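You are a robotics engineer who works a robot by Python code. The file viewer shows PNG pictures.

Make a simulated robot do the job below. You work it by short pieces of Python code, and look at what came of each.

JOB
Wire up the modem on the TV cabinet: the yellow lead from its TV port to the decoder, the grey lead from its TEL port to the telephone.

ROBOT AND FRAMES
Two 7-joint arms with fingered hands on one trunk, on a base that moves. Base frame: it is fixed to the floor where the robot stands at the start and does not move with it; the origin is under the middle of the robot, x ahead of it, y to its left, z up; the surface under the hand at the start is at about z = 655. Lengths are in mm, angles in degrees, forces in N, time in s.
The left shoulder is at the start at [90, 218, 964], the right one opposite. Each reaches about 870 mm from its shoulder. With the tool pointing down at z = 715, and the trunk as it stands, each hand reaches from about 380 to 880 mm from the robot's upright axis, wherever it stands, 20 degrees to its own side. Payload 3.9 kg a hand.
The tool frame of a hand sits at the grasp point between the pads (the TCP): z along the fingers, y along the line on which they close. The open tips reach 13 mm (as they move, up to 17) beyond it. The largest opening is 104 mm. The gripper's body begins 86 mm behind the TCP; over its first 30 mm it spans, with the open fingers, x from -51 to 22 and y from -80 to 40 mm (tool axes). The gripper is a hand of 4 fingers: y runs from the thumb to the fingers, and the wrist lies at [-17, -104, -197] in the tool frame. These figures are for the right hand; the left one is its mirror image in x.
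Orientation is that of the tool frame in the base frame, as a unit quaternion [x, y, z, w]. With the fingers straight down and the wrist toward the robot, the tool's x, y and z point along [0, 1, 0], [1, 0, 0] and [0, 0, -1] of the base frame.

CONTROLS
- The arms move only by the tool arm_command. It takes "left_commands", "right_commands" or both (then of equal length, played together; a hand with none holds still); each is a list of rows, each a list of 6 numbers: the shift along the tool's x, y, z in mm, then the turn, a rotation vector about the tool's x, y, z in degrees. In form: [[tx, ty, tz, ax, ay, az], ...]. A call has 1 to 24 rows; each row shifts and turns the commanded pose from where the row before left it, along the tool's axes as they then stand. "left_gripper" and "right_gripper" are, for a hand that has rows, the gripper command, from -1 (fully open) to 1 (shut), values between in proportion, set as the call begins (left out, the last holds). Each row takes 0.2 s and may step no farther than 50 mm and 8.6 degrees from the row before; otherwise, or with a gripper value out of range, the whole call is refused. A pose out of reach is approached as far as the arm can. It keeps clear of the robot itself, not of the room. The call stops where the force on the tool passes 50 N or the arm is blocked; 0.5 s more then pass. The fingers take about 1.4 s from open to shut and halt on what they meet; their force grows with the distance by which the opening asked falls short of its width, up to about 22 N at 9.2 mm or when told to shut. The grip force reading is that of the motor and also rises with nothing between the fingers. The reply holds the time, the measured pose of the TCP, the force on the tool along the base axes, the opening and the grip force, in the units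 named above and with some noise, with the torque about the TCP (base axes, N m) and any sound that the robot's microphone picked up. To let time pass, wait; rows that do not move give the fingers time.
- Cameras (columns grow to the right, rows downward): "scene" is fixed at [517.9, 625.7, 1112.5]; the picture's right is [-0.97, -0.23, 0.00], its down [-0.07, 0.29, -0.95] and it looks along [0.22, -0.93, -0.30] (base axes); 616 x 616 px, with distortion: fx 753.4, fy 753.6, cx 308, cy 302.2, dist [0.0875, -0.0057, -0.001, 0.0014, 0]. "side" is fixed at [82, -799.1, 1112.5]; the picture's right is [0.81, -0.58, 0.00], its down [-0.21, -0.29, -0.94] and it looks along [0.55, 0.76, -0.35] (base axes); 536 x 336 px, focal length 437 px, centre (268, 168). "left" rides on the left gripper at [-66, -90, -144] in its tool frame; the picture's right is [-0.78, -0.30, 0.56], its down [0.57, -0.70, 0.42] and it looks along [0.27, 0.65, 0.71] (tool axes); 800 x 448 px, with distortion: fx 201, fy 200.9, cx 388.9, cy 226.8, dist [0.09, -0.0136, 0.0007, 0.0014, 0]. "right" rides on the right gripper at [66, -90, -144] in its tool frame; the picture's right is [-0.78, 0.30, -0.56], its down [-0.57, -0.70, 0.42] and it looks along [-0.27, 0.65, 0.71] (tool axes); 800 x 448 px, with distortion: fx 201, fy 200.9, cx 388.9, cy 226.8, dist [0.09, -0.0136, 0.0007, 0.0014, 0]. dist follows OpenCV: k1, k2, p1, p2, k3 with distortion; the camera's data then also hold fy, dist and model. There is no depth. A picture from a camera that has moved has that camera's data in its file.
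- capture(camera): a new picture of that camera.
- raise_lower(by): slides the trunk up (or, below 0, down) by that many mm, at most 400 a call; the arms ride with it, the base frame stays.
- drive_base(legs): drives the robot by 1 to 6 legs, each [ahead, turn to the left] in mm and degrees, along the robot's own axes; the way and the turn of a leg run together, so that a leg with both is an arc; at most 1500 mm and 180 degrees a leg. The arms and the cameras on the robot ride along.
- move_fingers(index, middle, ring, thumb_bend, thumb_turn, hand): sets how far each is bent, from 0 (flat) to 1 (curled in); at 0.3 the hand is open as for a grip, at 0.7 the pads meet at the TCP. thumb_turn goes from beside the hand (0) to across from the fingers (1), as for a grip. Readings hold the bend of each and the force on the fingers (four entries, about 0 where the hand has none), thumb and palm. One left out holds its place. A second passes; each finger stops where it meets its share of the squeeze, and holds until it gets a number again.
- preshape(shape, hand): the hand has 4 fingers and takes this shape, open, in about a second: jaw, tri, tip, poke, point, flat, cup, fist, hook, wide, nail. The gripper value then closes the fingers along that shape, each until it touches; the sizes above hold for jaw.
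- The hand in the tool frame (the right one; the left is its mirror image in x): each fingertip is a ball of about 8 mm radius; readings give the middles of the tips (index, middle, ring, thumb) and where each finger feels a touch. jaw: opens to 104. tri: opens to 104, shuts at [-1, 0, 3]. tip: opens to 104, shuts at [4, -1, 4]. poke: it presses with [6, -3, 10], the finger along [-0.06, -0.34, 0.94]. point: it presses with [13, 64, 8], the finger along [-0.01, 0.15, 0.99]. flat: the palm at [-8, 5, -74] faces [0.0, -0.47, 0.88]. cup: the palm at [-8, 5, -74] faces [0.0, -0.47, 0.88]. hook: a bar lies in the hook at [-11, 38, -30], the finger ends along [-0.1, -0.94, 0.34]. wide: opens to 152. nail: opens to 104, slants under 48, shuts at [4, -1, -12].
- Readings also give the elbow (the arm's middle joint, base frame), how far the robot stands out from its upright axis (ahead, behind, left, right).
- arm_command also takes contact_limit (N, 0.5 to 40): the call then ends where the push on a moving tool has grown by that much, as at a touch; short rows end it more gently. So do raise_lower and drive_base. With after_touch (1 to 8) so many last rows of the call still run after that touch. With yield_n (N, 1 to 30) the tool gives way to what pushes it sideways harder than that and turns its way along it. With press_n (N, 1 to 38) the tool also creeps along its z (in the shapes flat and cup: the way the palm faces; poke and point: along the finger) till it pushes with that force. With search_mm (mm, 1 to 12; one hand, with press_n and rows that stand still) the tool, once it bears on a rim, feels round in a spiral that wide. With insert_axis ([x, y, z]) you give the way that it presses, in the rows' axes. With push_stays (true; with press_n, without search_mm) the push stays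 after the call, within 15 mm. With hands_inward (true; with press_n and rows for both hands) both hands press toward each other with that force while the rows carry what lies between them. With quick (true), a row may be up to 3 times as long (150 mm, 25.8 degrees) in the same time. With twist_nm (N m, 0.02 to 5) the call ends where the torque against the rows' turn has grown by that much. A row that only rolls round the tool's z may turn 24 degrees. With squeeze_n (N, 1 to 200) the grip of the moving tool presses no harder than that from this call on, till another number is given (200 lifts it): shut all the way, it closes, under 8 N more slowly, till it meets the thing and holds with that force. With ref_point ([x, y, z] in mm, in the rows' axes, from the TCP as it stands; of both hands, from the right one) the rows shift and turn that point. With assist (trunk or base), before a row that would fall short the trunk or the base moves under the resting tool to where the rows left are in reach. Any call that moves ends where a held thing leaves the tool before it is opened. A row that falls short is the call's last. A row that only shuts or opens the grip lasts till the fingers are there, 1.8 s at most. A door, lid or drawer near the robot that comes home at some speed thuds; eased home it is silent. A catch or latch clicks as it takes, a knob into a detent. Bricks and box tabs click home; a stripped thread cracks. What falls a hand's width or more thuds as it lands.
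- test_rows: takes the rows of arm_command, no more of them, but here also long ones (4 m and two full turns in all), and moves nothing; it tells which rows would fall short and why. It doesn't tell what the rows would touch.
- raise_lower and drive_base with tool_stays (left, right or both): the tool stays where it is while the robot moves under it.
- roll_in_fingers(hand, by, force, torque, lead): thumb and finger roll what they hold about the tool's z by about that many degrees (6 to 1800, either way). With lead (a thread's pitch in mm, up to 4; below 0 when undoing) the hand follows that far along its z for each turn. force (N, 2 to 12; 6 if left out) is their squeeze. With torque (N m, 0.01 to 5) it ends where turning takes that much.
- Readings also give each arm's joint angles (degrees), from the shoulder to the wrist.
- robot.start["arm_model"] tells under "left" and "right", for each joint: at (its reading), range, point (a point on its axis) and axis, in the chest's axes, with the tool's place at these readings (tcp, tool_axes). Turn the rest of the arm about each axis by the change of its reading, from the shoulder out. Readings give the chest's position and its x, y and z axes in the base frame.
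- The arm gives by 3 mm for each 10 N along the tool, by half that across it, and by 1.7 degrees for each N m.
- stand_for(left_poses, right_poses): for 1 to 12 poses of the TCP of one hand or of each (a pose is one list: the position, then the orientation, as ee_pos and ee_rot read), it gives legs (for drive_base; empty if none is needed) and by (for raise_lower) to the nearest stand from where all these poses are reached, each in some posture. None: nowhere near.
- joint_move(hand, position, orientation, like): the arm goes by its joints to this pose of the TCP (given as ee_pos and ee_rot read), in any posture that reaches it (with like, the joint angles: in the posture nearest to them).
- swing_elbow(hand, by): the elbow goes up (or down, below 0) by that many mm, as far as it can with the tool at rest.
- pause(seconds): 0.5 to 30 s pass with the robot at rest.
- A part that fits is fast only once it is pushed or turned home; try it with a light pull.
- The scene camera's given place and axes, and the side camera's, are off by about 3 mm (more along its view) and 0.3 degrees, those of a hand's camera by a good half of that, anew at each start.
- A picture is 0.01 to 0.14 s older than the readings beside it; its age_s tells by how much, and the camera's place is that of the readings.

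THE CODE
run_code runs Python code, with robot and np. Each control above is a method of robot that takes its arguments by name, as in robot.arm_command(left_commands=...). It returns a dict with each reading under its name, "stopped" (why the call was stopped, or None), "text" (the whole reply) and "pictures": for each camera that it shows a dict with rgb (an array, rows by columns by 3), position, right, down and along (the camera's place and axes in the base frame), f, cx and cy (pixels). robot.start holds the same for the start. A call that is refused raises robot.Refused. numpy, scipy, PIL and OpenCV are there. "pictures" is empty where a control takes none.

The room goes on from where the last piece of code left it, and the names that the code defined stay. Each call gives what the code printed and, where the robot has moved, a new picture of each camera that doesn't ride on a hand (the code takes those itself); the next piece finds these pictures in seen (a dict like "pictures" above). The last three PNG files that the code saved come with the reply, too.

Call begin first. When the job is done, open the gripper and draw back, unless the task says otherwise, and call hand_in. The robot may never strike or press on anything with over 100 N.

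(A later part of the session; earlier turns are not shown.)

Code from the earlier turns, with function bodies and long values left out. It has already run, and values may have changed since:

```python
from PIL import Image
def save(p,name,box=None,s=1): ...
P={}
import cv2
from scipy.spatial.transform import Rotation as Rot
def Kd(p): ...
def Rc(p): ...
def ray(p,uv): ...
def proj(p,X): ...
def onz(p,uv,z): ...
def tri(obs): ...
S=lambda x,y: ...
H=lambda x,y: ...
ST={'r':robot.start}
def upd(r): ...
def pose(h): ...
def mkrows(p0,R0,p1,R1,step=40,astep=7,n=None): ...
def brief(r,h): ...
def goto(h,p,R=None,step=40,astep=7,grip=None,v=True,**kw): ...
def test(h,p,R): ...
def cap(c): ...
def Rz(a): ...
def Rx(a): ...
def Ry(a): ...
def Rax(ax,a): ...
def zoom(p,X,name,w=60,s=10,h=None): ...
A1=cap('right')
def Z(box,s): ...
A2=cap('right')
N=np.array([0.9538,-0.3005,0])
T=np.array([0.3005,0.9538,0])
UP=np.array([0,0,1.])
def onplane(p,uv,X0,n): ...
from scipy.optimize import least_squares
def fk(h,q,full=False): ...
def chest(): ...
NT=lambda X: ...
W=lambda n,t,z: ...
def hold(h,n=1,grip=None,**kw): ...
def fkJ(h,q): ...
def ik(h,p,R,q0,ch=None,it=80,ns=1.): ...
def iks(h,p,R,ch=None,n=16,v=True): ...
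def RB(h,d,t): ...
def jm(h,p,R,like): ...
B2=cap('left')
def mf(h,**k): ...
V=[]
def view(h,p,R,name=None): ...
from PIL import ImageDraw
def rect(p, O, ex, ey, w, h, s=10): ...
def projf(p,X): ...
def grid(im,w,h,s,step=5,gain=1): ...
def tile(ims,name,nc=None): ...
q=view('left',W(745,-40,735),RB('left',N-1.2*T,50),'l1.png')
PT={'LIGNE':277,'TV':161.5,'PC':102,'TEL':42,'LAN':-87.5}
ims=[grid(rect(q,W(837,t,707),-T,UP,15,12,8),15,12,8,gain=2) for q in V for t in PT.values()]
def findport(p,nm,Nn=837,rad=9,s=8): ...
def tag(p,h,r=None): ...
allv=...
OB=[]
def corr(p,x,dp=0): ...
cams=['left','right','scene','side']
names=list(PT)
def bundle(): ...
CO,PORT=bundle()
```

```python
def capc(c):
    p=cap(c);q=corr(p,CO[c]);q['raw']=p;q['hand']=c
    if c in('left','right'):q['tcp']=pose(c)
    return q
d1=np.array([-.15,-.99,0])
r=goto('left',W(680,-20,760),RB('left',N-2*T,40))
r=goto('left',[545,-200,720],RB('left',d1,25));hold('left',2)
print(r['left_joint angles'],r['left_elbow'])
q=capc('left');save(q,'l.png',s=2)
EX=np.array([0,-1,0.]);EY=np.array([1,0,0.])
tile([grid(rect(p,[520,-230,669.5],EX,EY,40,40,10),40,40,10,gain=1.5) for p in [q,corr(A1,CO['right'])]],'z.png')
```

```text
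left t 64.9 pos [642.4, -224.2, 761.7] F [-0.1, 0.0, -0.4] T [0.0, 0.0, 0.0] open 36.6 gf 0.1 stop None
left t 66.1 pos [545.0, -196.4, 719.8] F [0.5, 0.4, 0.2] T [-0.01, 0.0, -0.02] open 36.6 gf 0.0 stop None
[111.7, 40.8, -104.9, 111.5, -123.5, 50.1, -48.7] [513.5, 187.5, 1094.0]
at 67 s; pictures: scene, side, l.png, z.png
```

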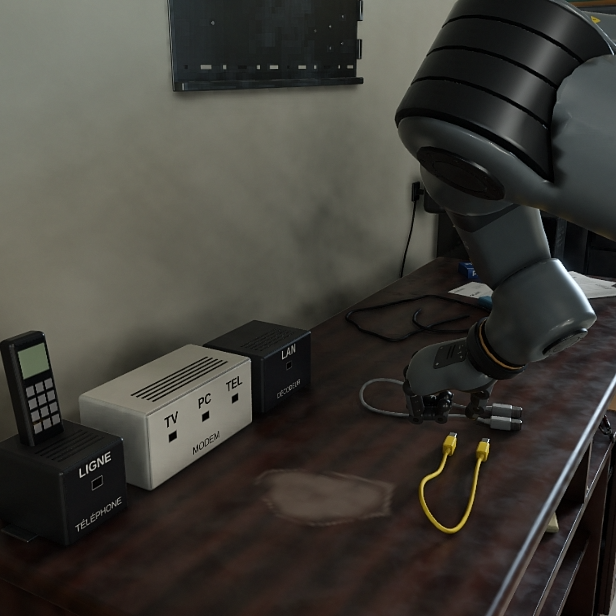

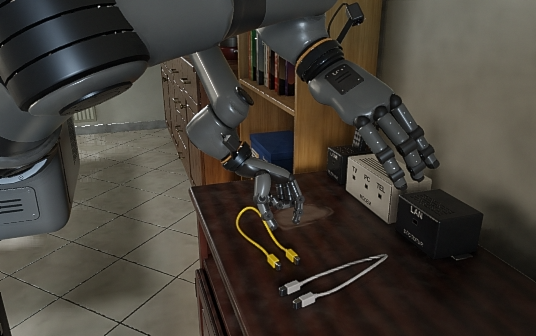

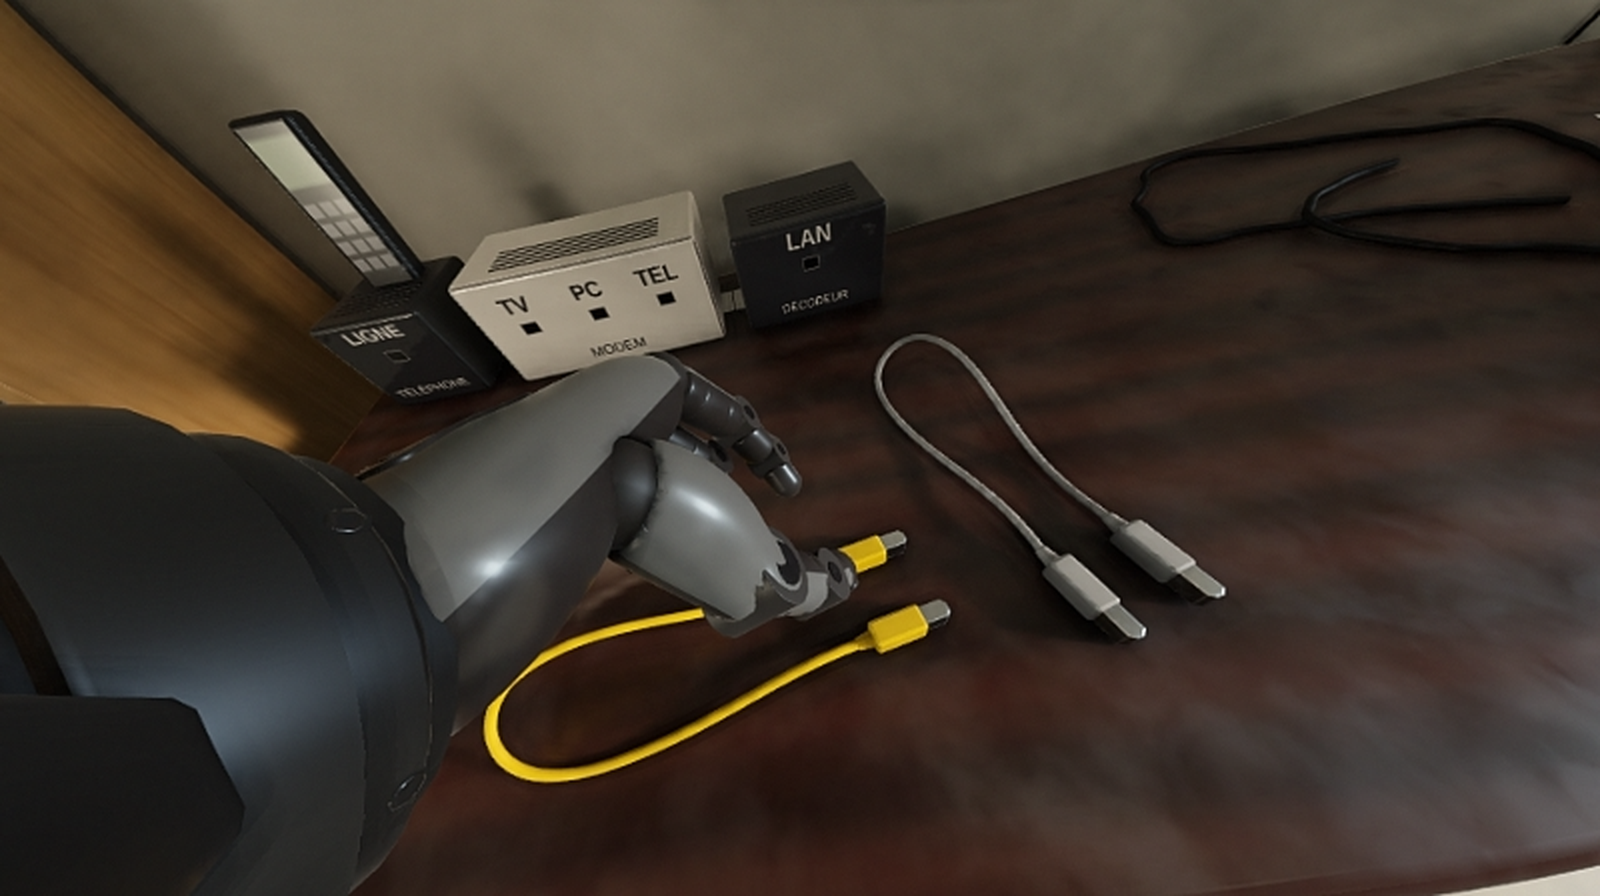

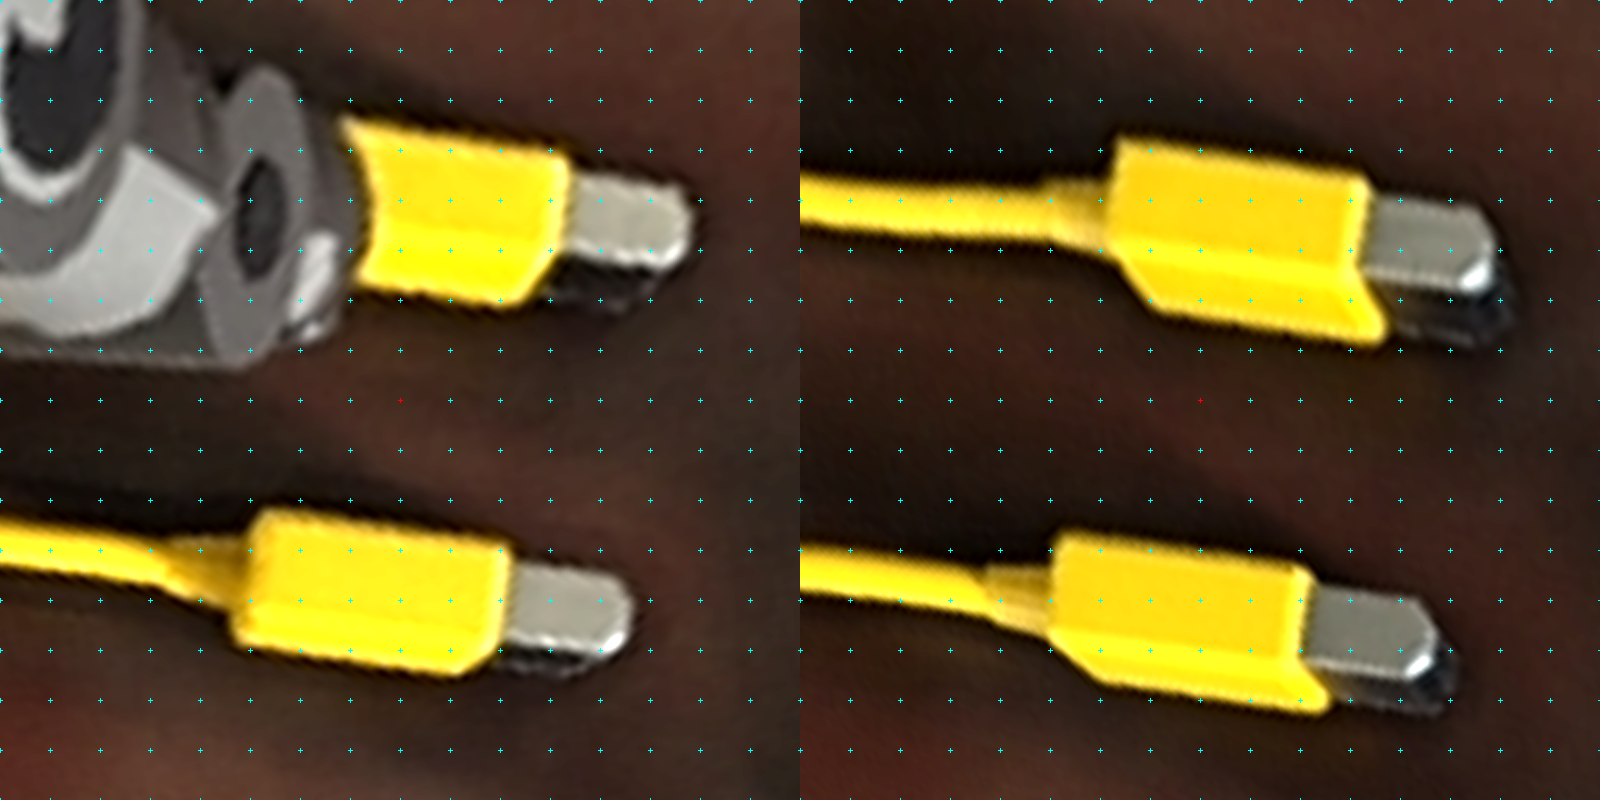

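```python
GP={'left':np.array([-7.7,-0.7,3.4]),'right':np.array([7.7,-0.7,3.4])}
def gpt(h):
    p,R=pose(h);return p+R@GP[h]
def gog(h,X,R=None,fine=True,**kw):
    if R is None:R=pose(h)[1]
    r=goto(h,np.array(X,float)-R@GP[h],R,v=False,**kw)
    if fine and not r['stopped']:
        r=hold(h,2)
        if np.linalg.norm(gpt(h)-X)>1.0 or np.degrees(Rot.from_matrix(pose(h)[1].T@R).magnitude())>0.4:
            r=goto(h,np.array(X,float)-R@GP[h],R,v=False,**kw);r=hold(h,2)
    brief(r,h);print('  G',gpt(h),'NT',NT(gpt(h)));return r
def tips(h):
    p,R=pose(h);f=np.array(ST['r'][h+'_fingertips']);return p+f[[0,3]]@R.T
mf('left',index=0.62,thumb_bend=0.61,thumb_turn=0.94)
R1=RB('left',d1,20)
r=gog('left',[540.3,-233,690],R1)
print(tips('left'))
q=capc('left');zoom(q,gpt('left'),'z.png',60,8)
r=gog('left',[540.3,-233,668],R1,step=8)
r=gog('left',[540.3,-233,660],R1,step=1.5,contact_limit=2,fine=False)
print(r['text']);print(tips('left'))
q=capc('left');zoom(q,gpt('left'),'z2.png',60,8)
```

```text
{'index': 0.62, 'thumb_bend': 0.61, 'thumb_turn': 0.94} -> [0.62, 0.93, 0.95, 0.59, 0.96] idx [-8.3, 17.8, 4.0] th [-7.8, -22.2, 2.8] [0.0, 0.0, 0.1, 0.0, 0.0, 0.0] 25.4
left t 71.0 pos [542.4, -225.5, 688.6] F [0.5, 0.9, 0.5] T [0.0, -0.01, -0.01] open 25.4 gf 0.1 stop None
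  G [ 540.41 -233.69  688.02] NT [585.66 -60.5  688.02]
[[ 558.57 -237.32  687.74]
 [ 519.18 -230.24  688.53]]
z.png box (341, 201, 461, 321) s 8
left t 72.5 pos [542.2, -223.9, 668.5] F [-0.2, -0.1, -0.5] T [0.01, 0.03, -0.01] open 25.4 gf 0.0 stop None
  G [ 540.26 -232.1   667.94] NT [585.05 -59.03 667.94]
left t 73.7 pos [541.9, -223.8, 666.6] F [0.2, 2.1, 2.5] T [-0.02, 0.11, -0.06] open 24.3 gf 1.8 stop stopped in row 4 (left hand): the force on the tool changed by as much as was asked; the commanded pose now lies on the row's line, as far along as the tool got
  G [ 539.96 -232.    666.04] NT [584.73 -59.03 666.04]
clock: 73.7
left_ee_pos: [541.9, -223.8, 666.6]
left_ee_rot: [0.746, 0.643, -0.133, 0.112]
left_force: [0.2, 2.1, 2.5]
left_torque: [-0.02, 0.11, -0.06]
left_opening: 24.3
left_grip_force: 1.8
left_shape: fingers
left_bend: [0.62, 0.93, 0.95, 0.63, 0.95]
left_finger forces: [0.0, 0.0, 0.0, 0.0, 3.2, 0.0]
left_fingertips: [[-8.3, 17.8, 4.0], [11.6, -3.5, -45.7], [29.8, -7.3, -54.1], [-9.0, -20.6, 4.1]]
left_touch: [-, -, -, [-3.3, -23.8, 12.9]]
left_joint angles: [108.8, 28.8, -106.8, 101.6, -122.9, 52.3, -49.5]
left_elbow: [514.9, 133.0, 1063.6]
right_ee_pos: [537.0, -449.8, 928.5]
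right_ee_rot: [0.955, -0.146, 0.256, 0.039]
right_force: [-1.1, 1.0, -0.1]
right_torque: [-0.02, 0.0, -0.03]
right_opening: 103.7
right_grip_force: 0.1
right_shape: jaw
right_bend: [0.3, 0.3, 0.3, 0.3, 0.98]
right_finger forces: [0.0, 0.0, 0.0, 0.0, 0.0, 0.0]
right_fingertips: [[11.5, 59.2, 2.4], [-11.3, 60.0, 4.1], [-34.3, 59.3, -0.2], [0.2, -60.2, 0.4]]
right_joint angles: [110.6, 90.0, -90.3, 108.8, -110.7, 98.6, -45.4]
right_elbow: [150.6, -464.7, 1091.3]
left joints allow a turn about the tool's z of: [180.0, -360.0]
trunk travel left (down, up): [-400.0, 540.0]
robot x, y, heading: [103.2, 31.0, -17.3]
stands out: [583.0, 238.0, 295.0, 536.0]
chest position: [101.9, 31.9, 947.9]
chest axes: [[0.9545, -0.2983, 0.0001], [0.2983, 0.9545, 0.0], [-0.0001, 0.0001, 1.0]]
stops so far: 1
stopped in row 4 (left hand): the force on the tool changed by as much as was asked; the commanded pose now lies on the row's line, as far along as the tool got
[[ 558.14 -235.5   665.61]
 [ 520.06 -230.5   665.91]]
z2.png box (341, 201, 461, 321) s 8
at 74 s; pictures: scene, side, z.png, z2.png
```

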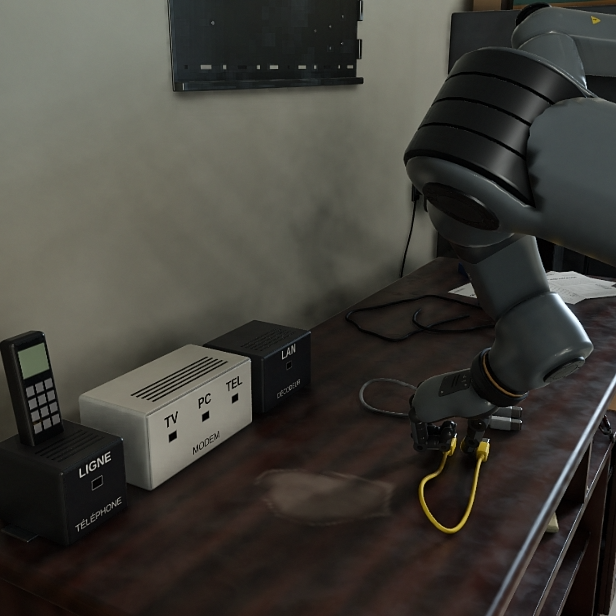

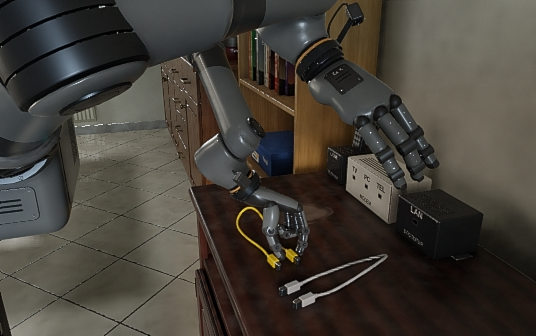

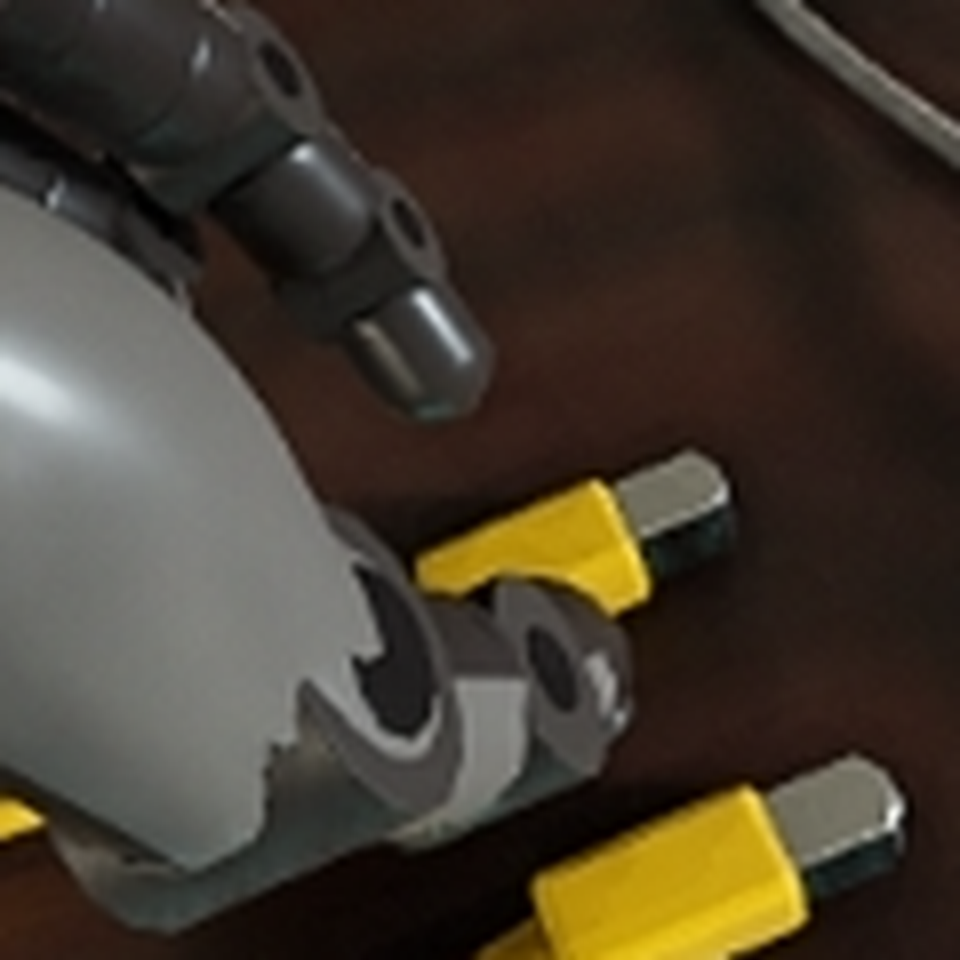

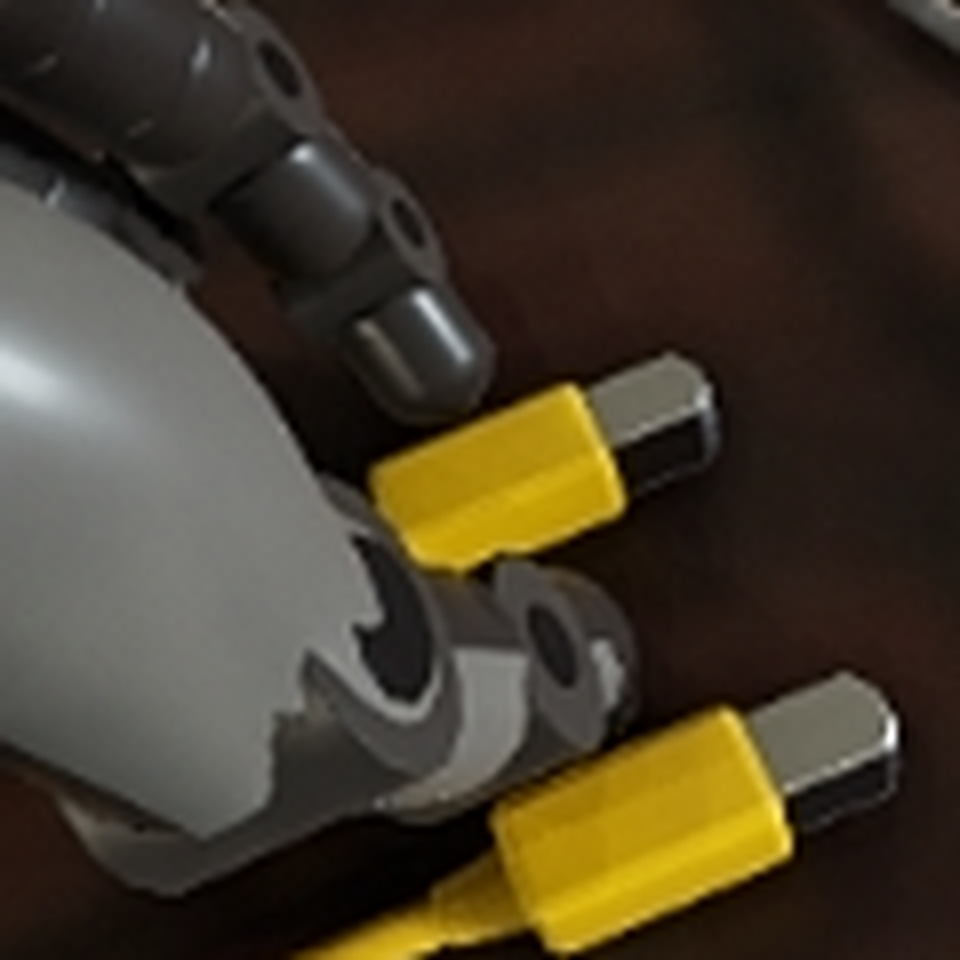

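```python
r=gog('left',gpt('left')+[0,0,0.8],fine=False)
r=mf('left',index=0.78,thumb_bend=0.78,thumb_turn=0.94)
brief(r,'left');print(r.get('left_touch'))
q=capc('left');zoom(q,gpt('left'),'z.png',60,8)
r=gog('left',gpt('left')+[0,0,30],step=6)
print(r['left_fingertips'],r['left_finger forces'],r.get('left_touch'))
q=capc('left');zoom(q,gpt('left'),'z2.png',60,8)
s=capc('side');zoom(s,gpt('left'),'z3.png',70,8)
```

```text
left t 74.4 pos [542.0, -223.8, 666.5] F [-0.1, -0.3, 0.3] T [0.02, 0.01, 0.03] open 25.9 gf 0.1 stop None
  G [ 540.06 -232.    665.94] NT [584.83 -59.   665.94]
{'index': 0.78, 'thumb_bend': 0.78, 'thumb_turn': 0.94} -> [0.65, 0.93, 0.95, 0.68, 0.97] idx [-8.1, 16.2, 3.0] th [-7.5, -7.4, 1.4] [13.9, 0.0, 0.1, 0.0, 13.9, 0.0] 7.6
left t 75.5 pos [541.9, -223.9, 666.7] F [0.3, 0.4, 0.3] T [-0.05, -0.01, 0.0] open 7.6 gf 14.4 stop None
[[-8.1, 11.0, 1.4], None, None, [-8.3, -1.1, 1.2]]
z.png box (341, 201, 461, 321) s 8
left t 78.4 pos [540.8, -223.6, 698.7] F [0.4, 0.5, 0.1] T [0.0, 0.01, -0.05] open 7.6 gf 13.7 stop None
  G [ 538.86 -231.8   698.15] NT [583.63 -59.17 698.15]
[[-8.1, 16.2, 3.0], [11.6, -3.5, -45.7], [29.8, -7.3, -54.1], [-6.8, -7.5, 0.8]] [13.3, 0.0, 0.1, 0.0, 13.3, 0.0] [[-8.3, 10.7, 2.1], None, None, [-8.5, -0.8, 2.6]]
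z2.png box (339, 202, 459, 322) s 8
z3.png box (220, 167, 360, 307) s 8
at 78 s; pictures: scene, side, z.png, z2.png, z3.png
```

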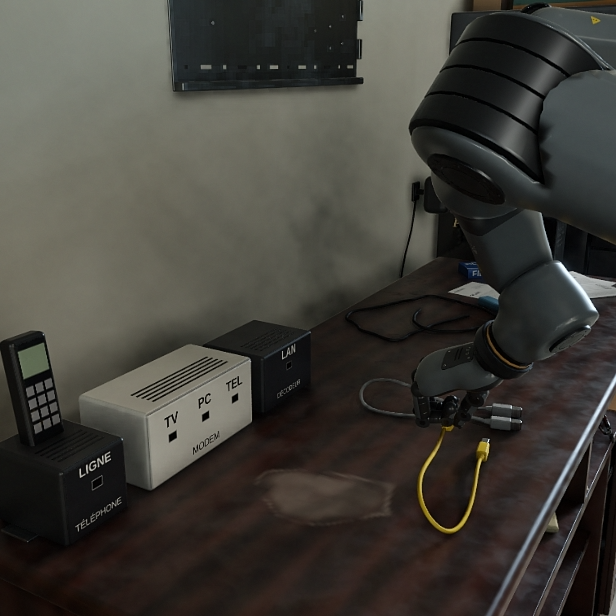

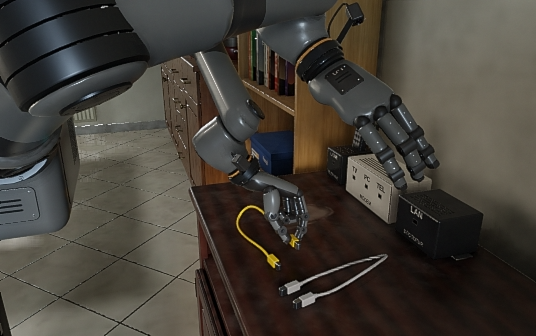

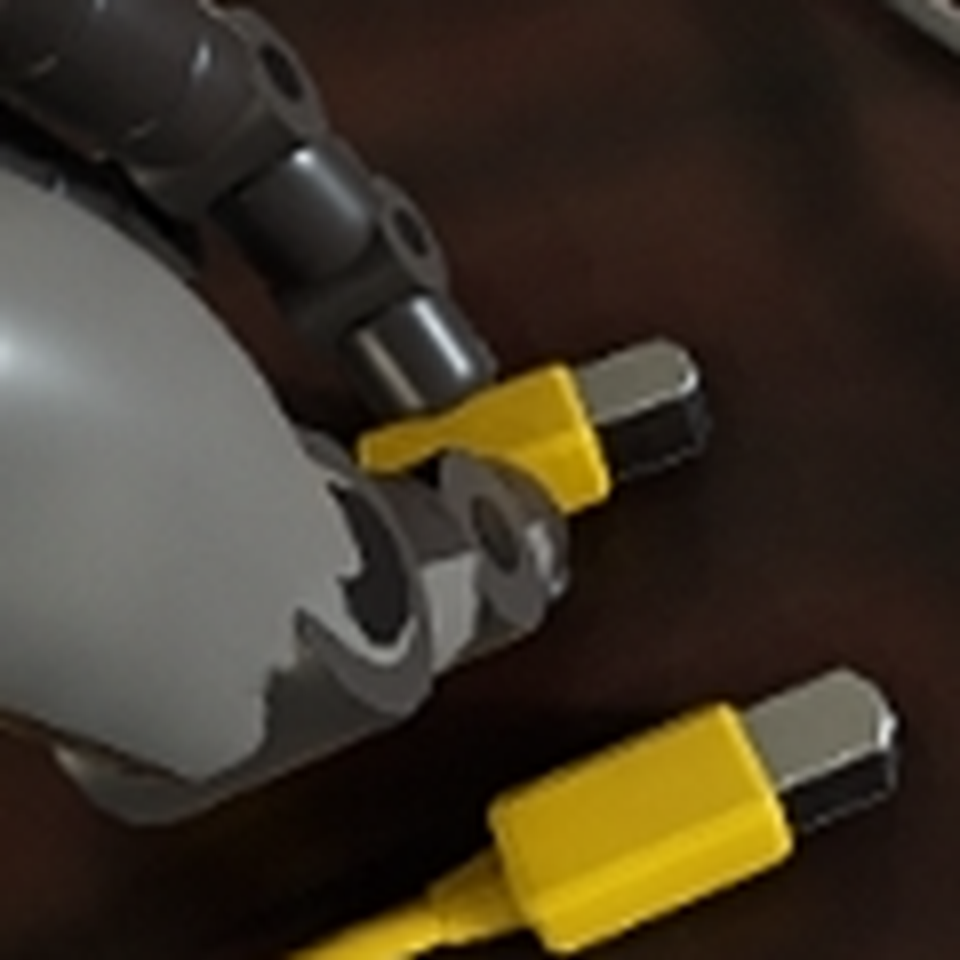

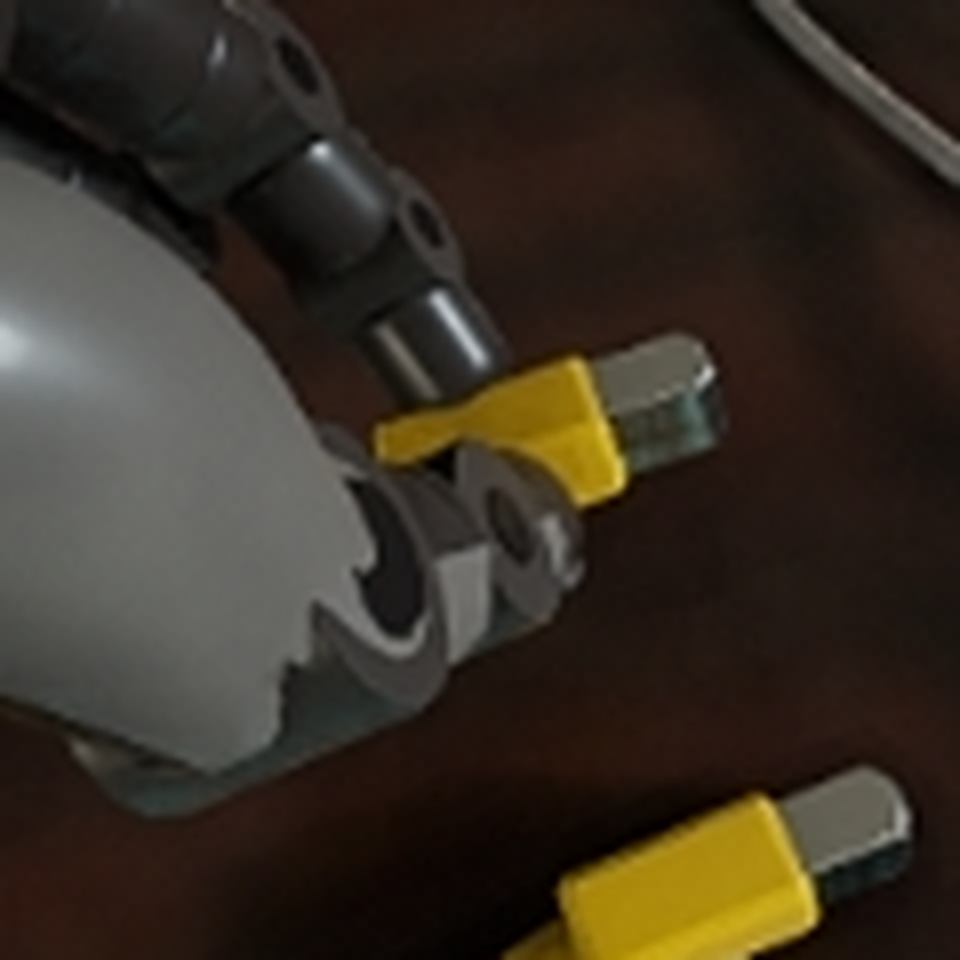

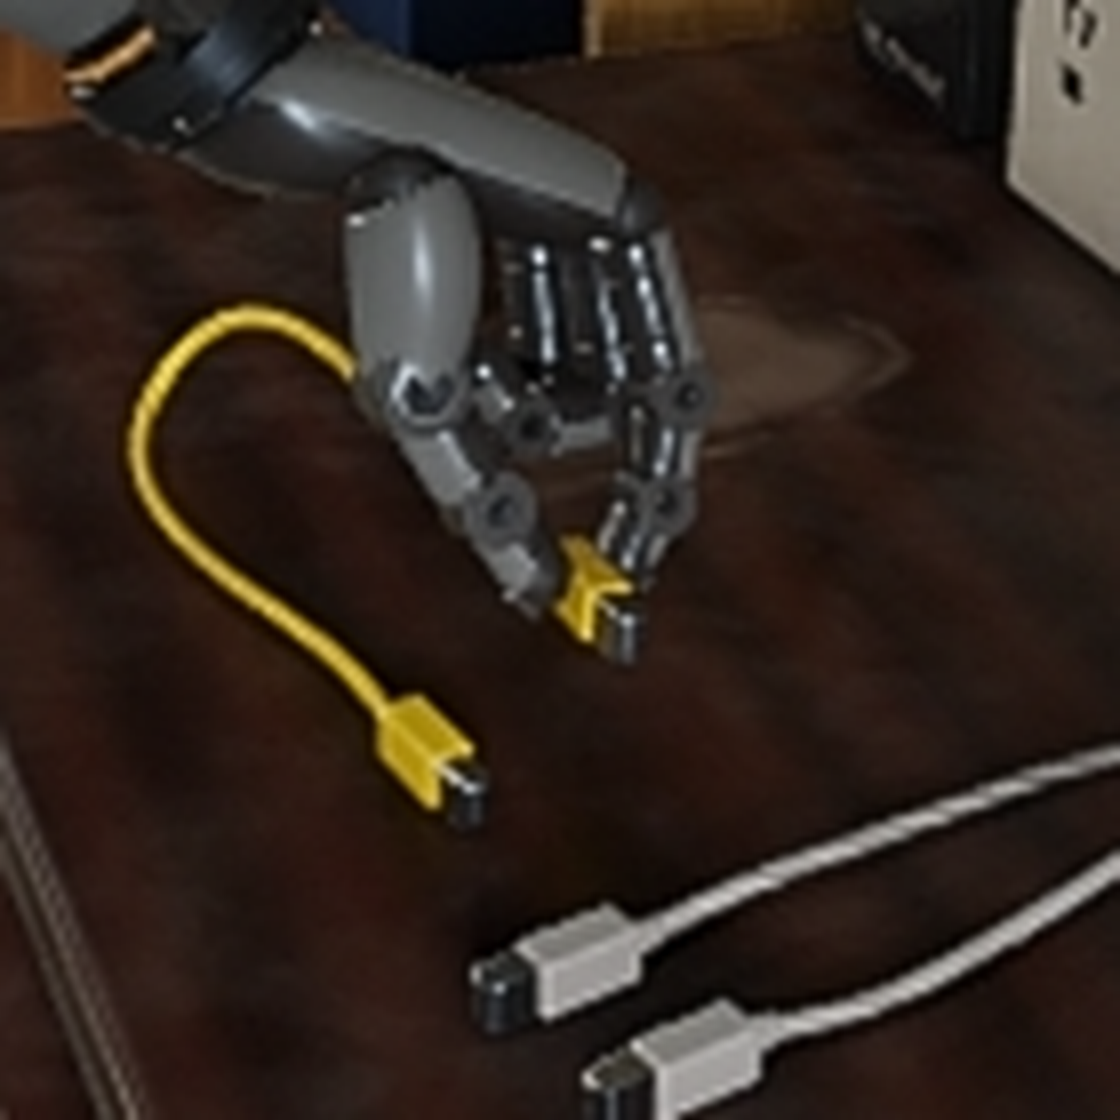

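```python
Xc=np.array([540,-232,725.])
for a in (45,90):
    R=Rax(-d1,a)@R1;print(a,ik('left',Xc-R@GP['left'],R,ST['r']['left_joint angles']))
r=gog('left',Xc,R1,step=10)
ims=[]
for a in (30,60):
    r=gog('left',Xc,Rax(-d1,a)@R1,astep=4)
    print(r['left_joint angles'],r['left_finger forces'])
    s=capc('side');ims.append(Image.fromarray(s['rgb']).crop((200,150,360,310)).resize((800,800),Image.LANCZOS))
tile(ims,'z.png')
q=capc('left');save(q,'l.png',s=2)
```

```text
45 (array([  85.35,   34.24,  -82.01,   74.66,  -73.76,   69.17, -104.72]), np.float64(2.2952420281375963e-13), np.float64(45.8253573189691), array([542.72, 184.38, 964.54]))
90 (array([  80.19,    9.25,  -96.43,   23.14,  -30.88,  102.63, -126.57]), np.float64(3.4693239965509243e-13), np.float64(12.368705207734592), array([503.04,  81.42, 894.64]))
left t 80.9 pos [542.6, -225.2, 725.5] F [-0.7, 0.7, 0.0] T [-0.01, -0.01, 0.03] open 7.6 gf 13.7 stop None
  G [ 540.61 -233.39  724.91] NT [585.77 -60.15 724.91]
left t 84.5 pos [542.6, -224.1, 726.5] F [-0.7, 0.7, -0.6] T [0.02, 0.01, -0.03] open 7.6 gf 13.4 stop None
  G [ 540.48 -232.28  726.41] NT [585.31 -59.13 726.41]
[100.2, 38.1, -97.3, 86.6, -76.4, 53.6, -95.0] [13.3, 0.0, 0.1, 0.0, 13.3, 0.0]
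left t 88.0 pos [542.0, -221.9, 725.6] F [0.0, 0.2, 0.0] T [0.0, 0.0, 0.02] open 7.6 gf 13.1 stop None
  G [ 539.9  -230.07  725.89] NT [584.09 -57.21 725.89]
[87.5, 29.6, -90.7, 62.1, -53.0, 74.5, -115.3] [13.5, 0.0, 0.0, 0.1, 13.3, 0.0]
at 88 s; pictures: scene, side, z.png, l.png
```

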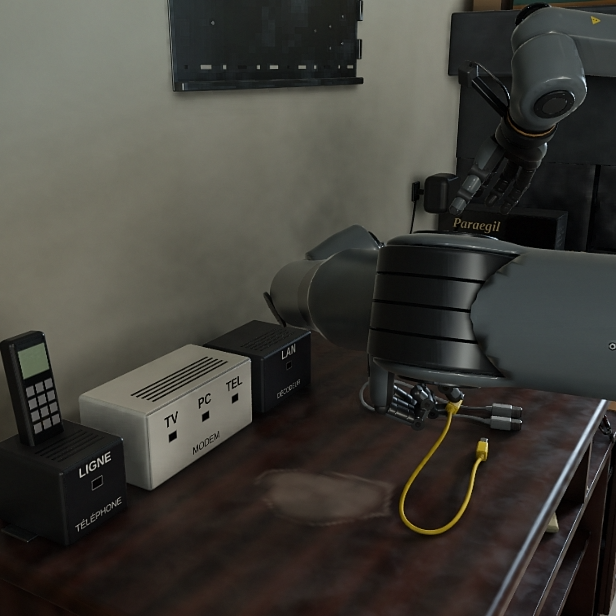

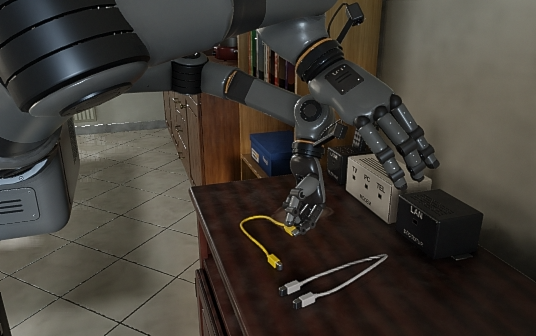

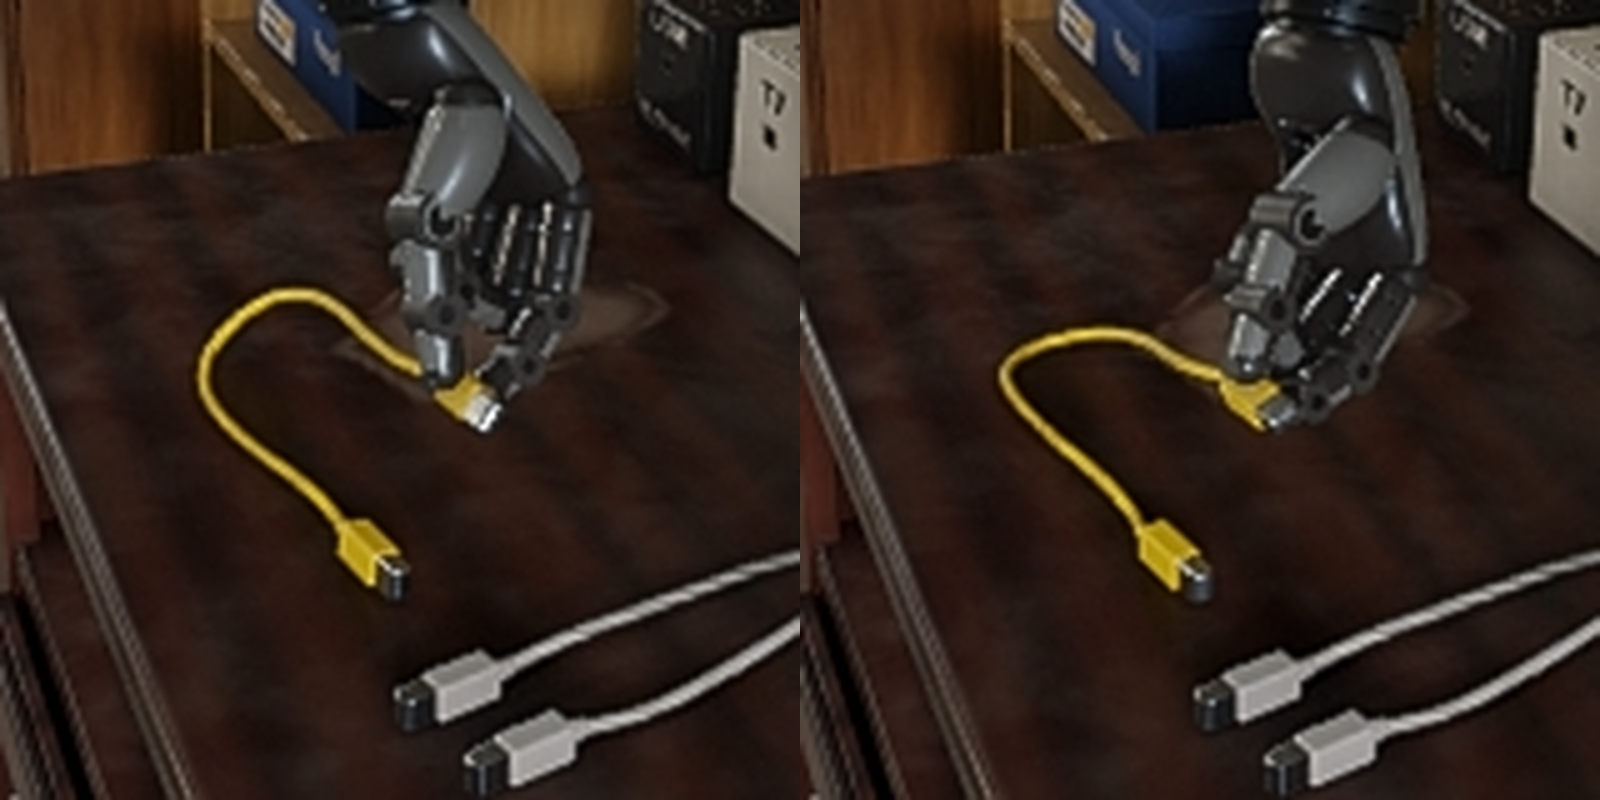

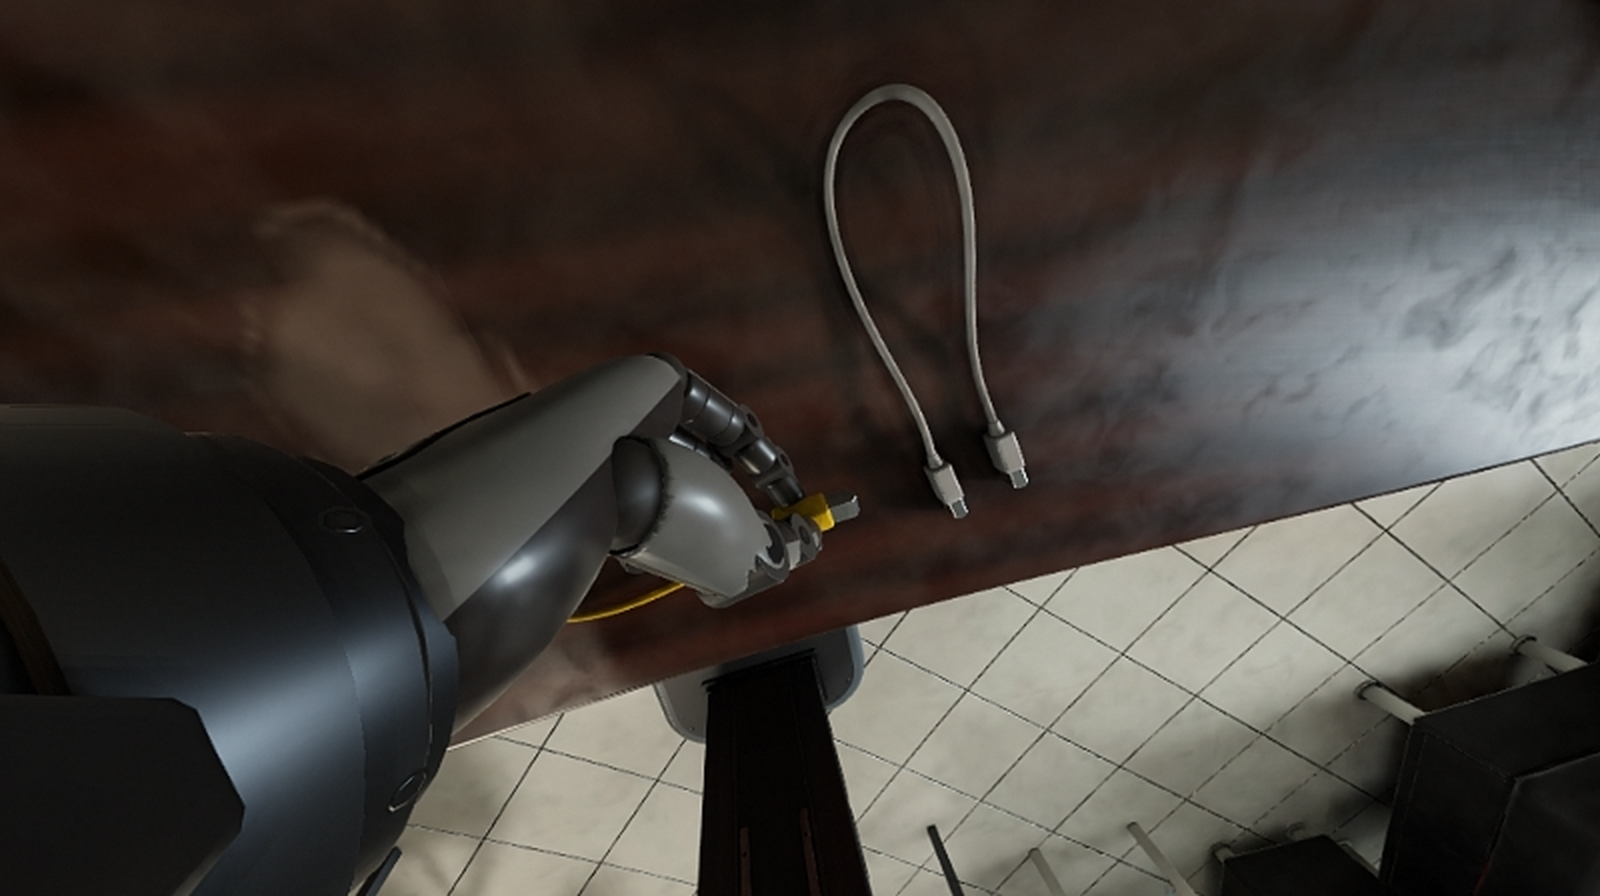

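```python
def frame(a,c):
    a=np.array(a,float);a/=np.linalg.norm(a);c=np.array(c,float);c=c-a*(a@c);c/=np.linalg.norm(c)
    return np.c_[a,np.cross(c,a),c]
PR=frame([-np.cos(np.radians(20)),0,np.sin(np.radians(20))],[0,1,0.05])  # plug axes in tool
RA=frame(N,-UP)@PR.T
def simpath(h,wps,q=None,n=8,ch=None):
    q=np.array(ST['r'][h+'_joint angles']) if q is None else q;p0,R0=pose(h)
    for X,R in wps:
        p1=np.array(X)-R@GP[h];rv=Rot.from_matrix(R0.T@R).as_rotvec();worst=999;we=0
        for s in np.arange(1,n+1)/n:
            q,e,m,el=ik(h,p0+(p1-p0)*s,R0@Rot.from_rotvec(rv*s).as_matrix(),q,ch,it=20,ns=.3);worst=min(worst,m);we=max(we,e)
        c,Rch=ch or chest();wr=c+Rch@fkJ(h,q)[3][5]
        print(q.round(),'minmargin',round(worst),'err',round(we,1),'elbow',NT(el).round(),'wrist',NT(wr).round());p0,R0=p1,R
simpath('left',[(W(650,20,750),Rz(-45)@Rax(N,0)@RA),(W(720,120,750),RA),(W(790,161,706),RA),(W(825,161,706),RA)])
test('left',W(720,120,750),RA)
iks('left',W(825,161,706),RA);
```

```text
[ 69.  44. -77.  65. -41.  73. -97.] minmargin 40 err 0.0 elbow [431. 407. 905.] wrist [709. 208. 862.]
[ 60.  66. -72.  89. -50.  37. -63.] minmargin 47 err 0.0 elbow [361. 501. 920.] wrist [629. 294. 862.]
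[ 56.  54. -67.  65. -47.  47. -77.] minmargin 58 err 0.0 elbow [385. 464. 876.] wrist [699. 335. 818.]
[ 59.  46. -65.  51. -47.  53. -81.] minmargin 49 err 0.0 elbow [407. 431. 868.] wrist [734. 335. 818.]
every row is in reach
left fingertips at the last pose, as now bent (base frame): [[731.0, -104.0, 735.0], [709.0, -57.0, 756.0], [689.0, -50.0, 759.0], [729.0, -103.0, 757.0]]
   [ 63.  46. -74.  49. -39.  52. -84.] margin 47 elbow NT [416. 424. 881.]
   [ 47.  34. -27.  69.  86. -67. 127.] margin 45 elbow NT [395. 399. 809.]
   [ 51.  34. -33.  44. -79.  65. -77.] margin 42 elbow NT [405. 396. 823.]
   [ 100.   35. -139.   50. -149.  -49.   80.] margin 8 elbow NT [ 458.  336. 1014.]
at 88 s; pictures: scene, side
```

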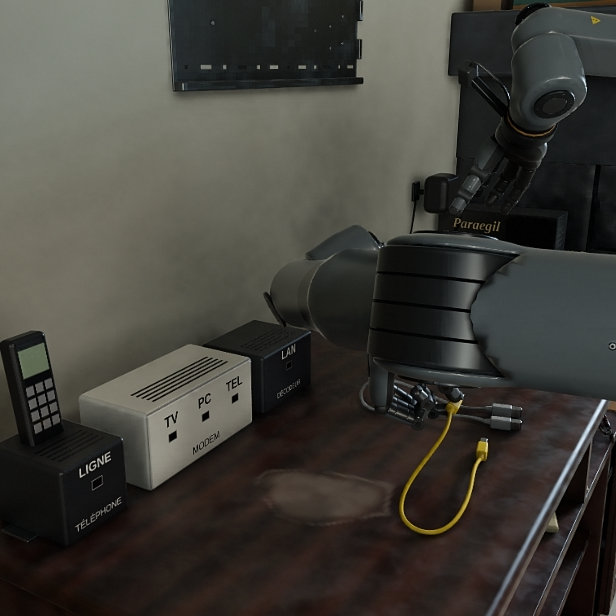

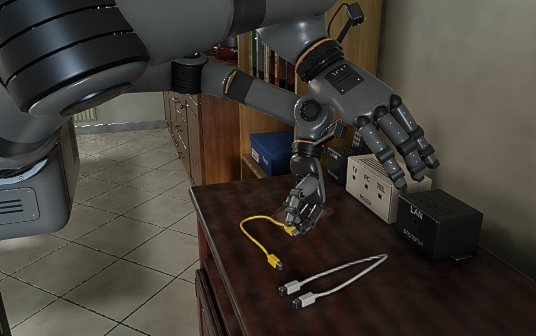

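```python
r=gog('left',W(650,20,745),Rz(-45)@RA,step=15,astep=4,fine=False)
r=gog('left',W(720,120,740),RA,step=15,astep=4)
print(r['left_joint angles'],r['left_fingertips'],r['left_finger forces'],r.get('left_touch'))
q=capc('left');save(q,'l.png',s=2);zoom(q,gpt('left'),'z.png',40,12)
```

```text
left t 90.9 pos [623.0, -168.6, 742.8] F [0.6, -0.1, -0.7] T [-0.01, -0.02, 0.02] open 7.6 gf 13.4 stop None
  G [ 626.38 -176.31  743.52] NT [650.42  20.07 743.52]
left t 95.3 pos [714.3, -98.7, 738.3] F [0.0, 0.4, -0.5] T [0.03, 0.02, 0.02] open 7.6 gf 13.2 stop None
  G [ 722.13 -101.79  738.97] NT [719.36 119.92 738.97]
[64.6, 66.7, -82.5, 89.5, -40.9, 32.5, -70.2] [[-8.1, 16.2, 3.0], [11.6, -3.5, -45.7], [29.8, -7.3, -54.1], [-7.3, -6.5, 1.1]] [13.5, 0.0, 0.0, 0.0, 13.3, 0.0] [[-7.5, 10.9, 1.8], None, None, [-7.4, -0.6, 2.3]]
z.png box (359, 222, 439, 302) s 12
at 95 s; pictures: scene, side, l.png, z.png
```

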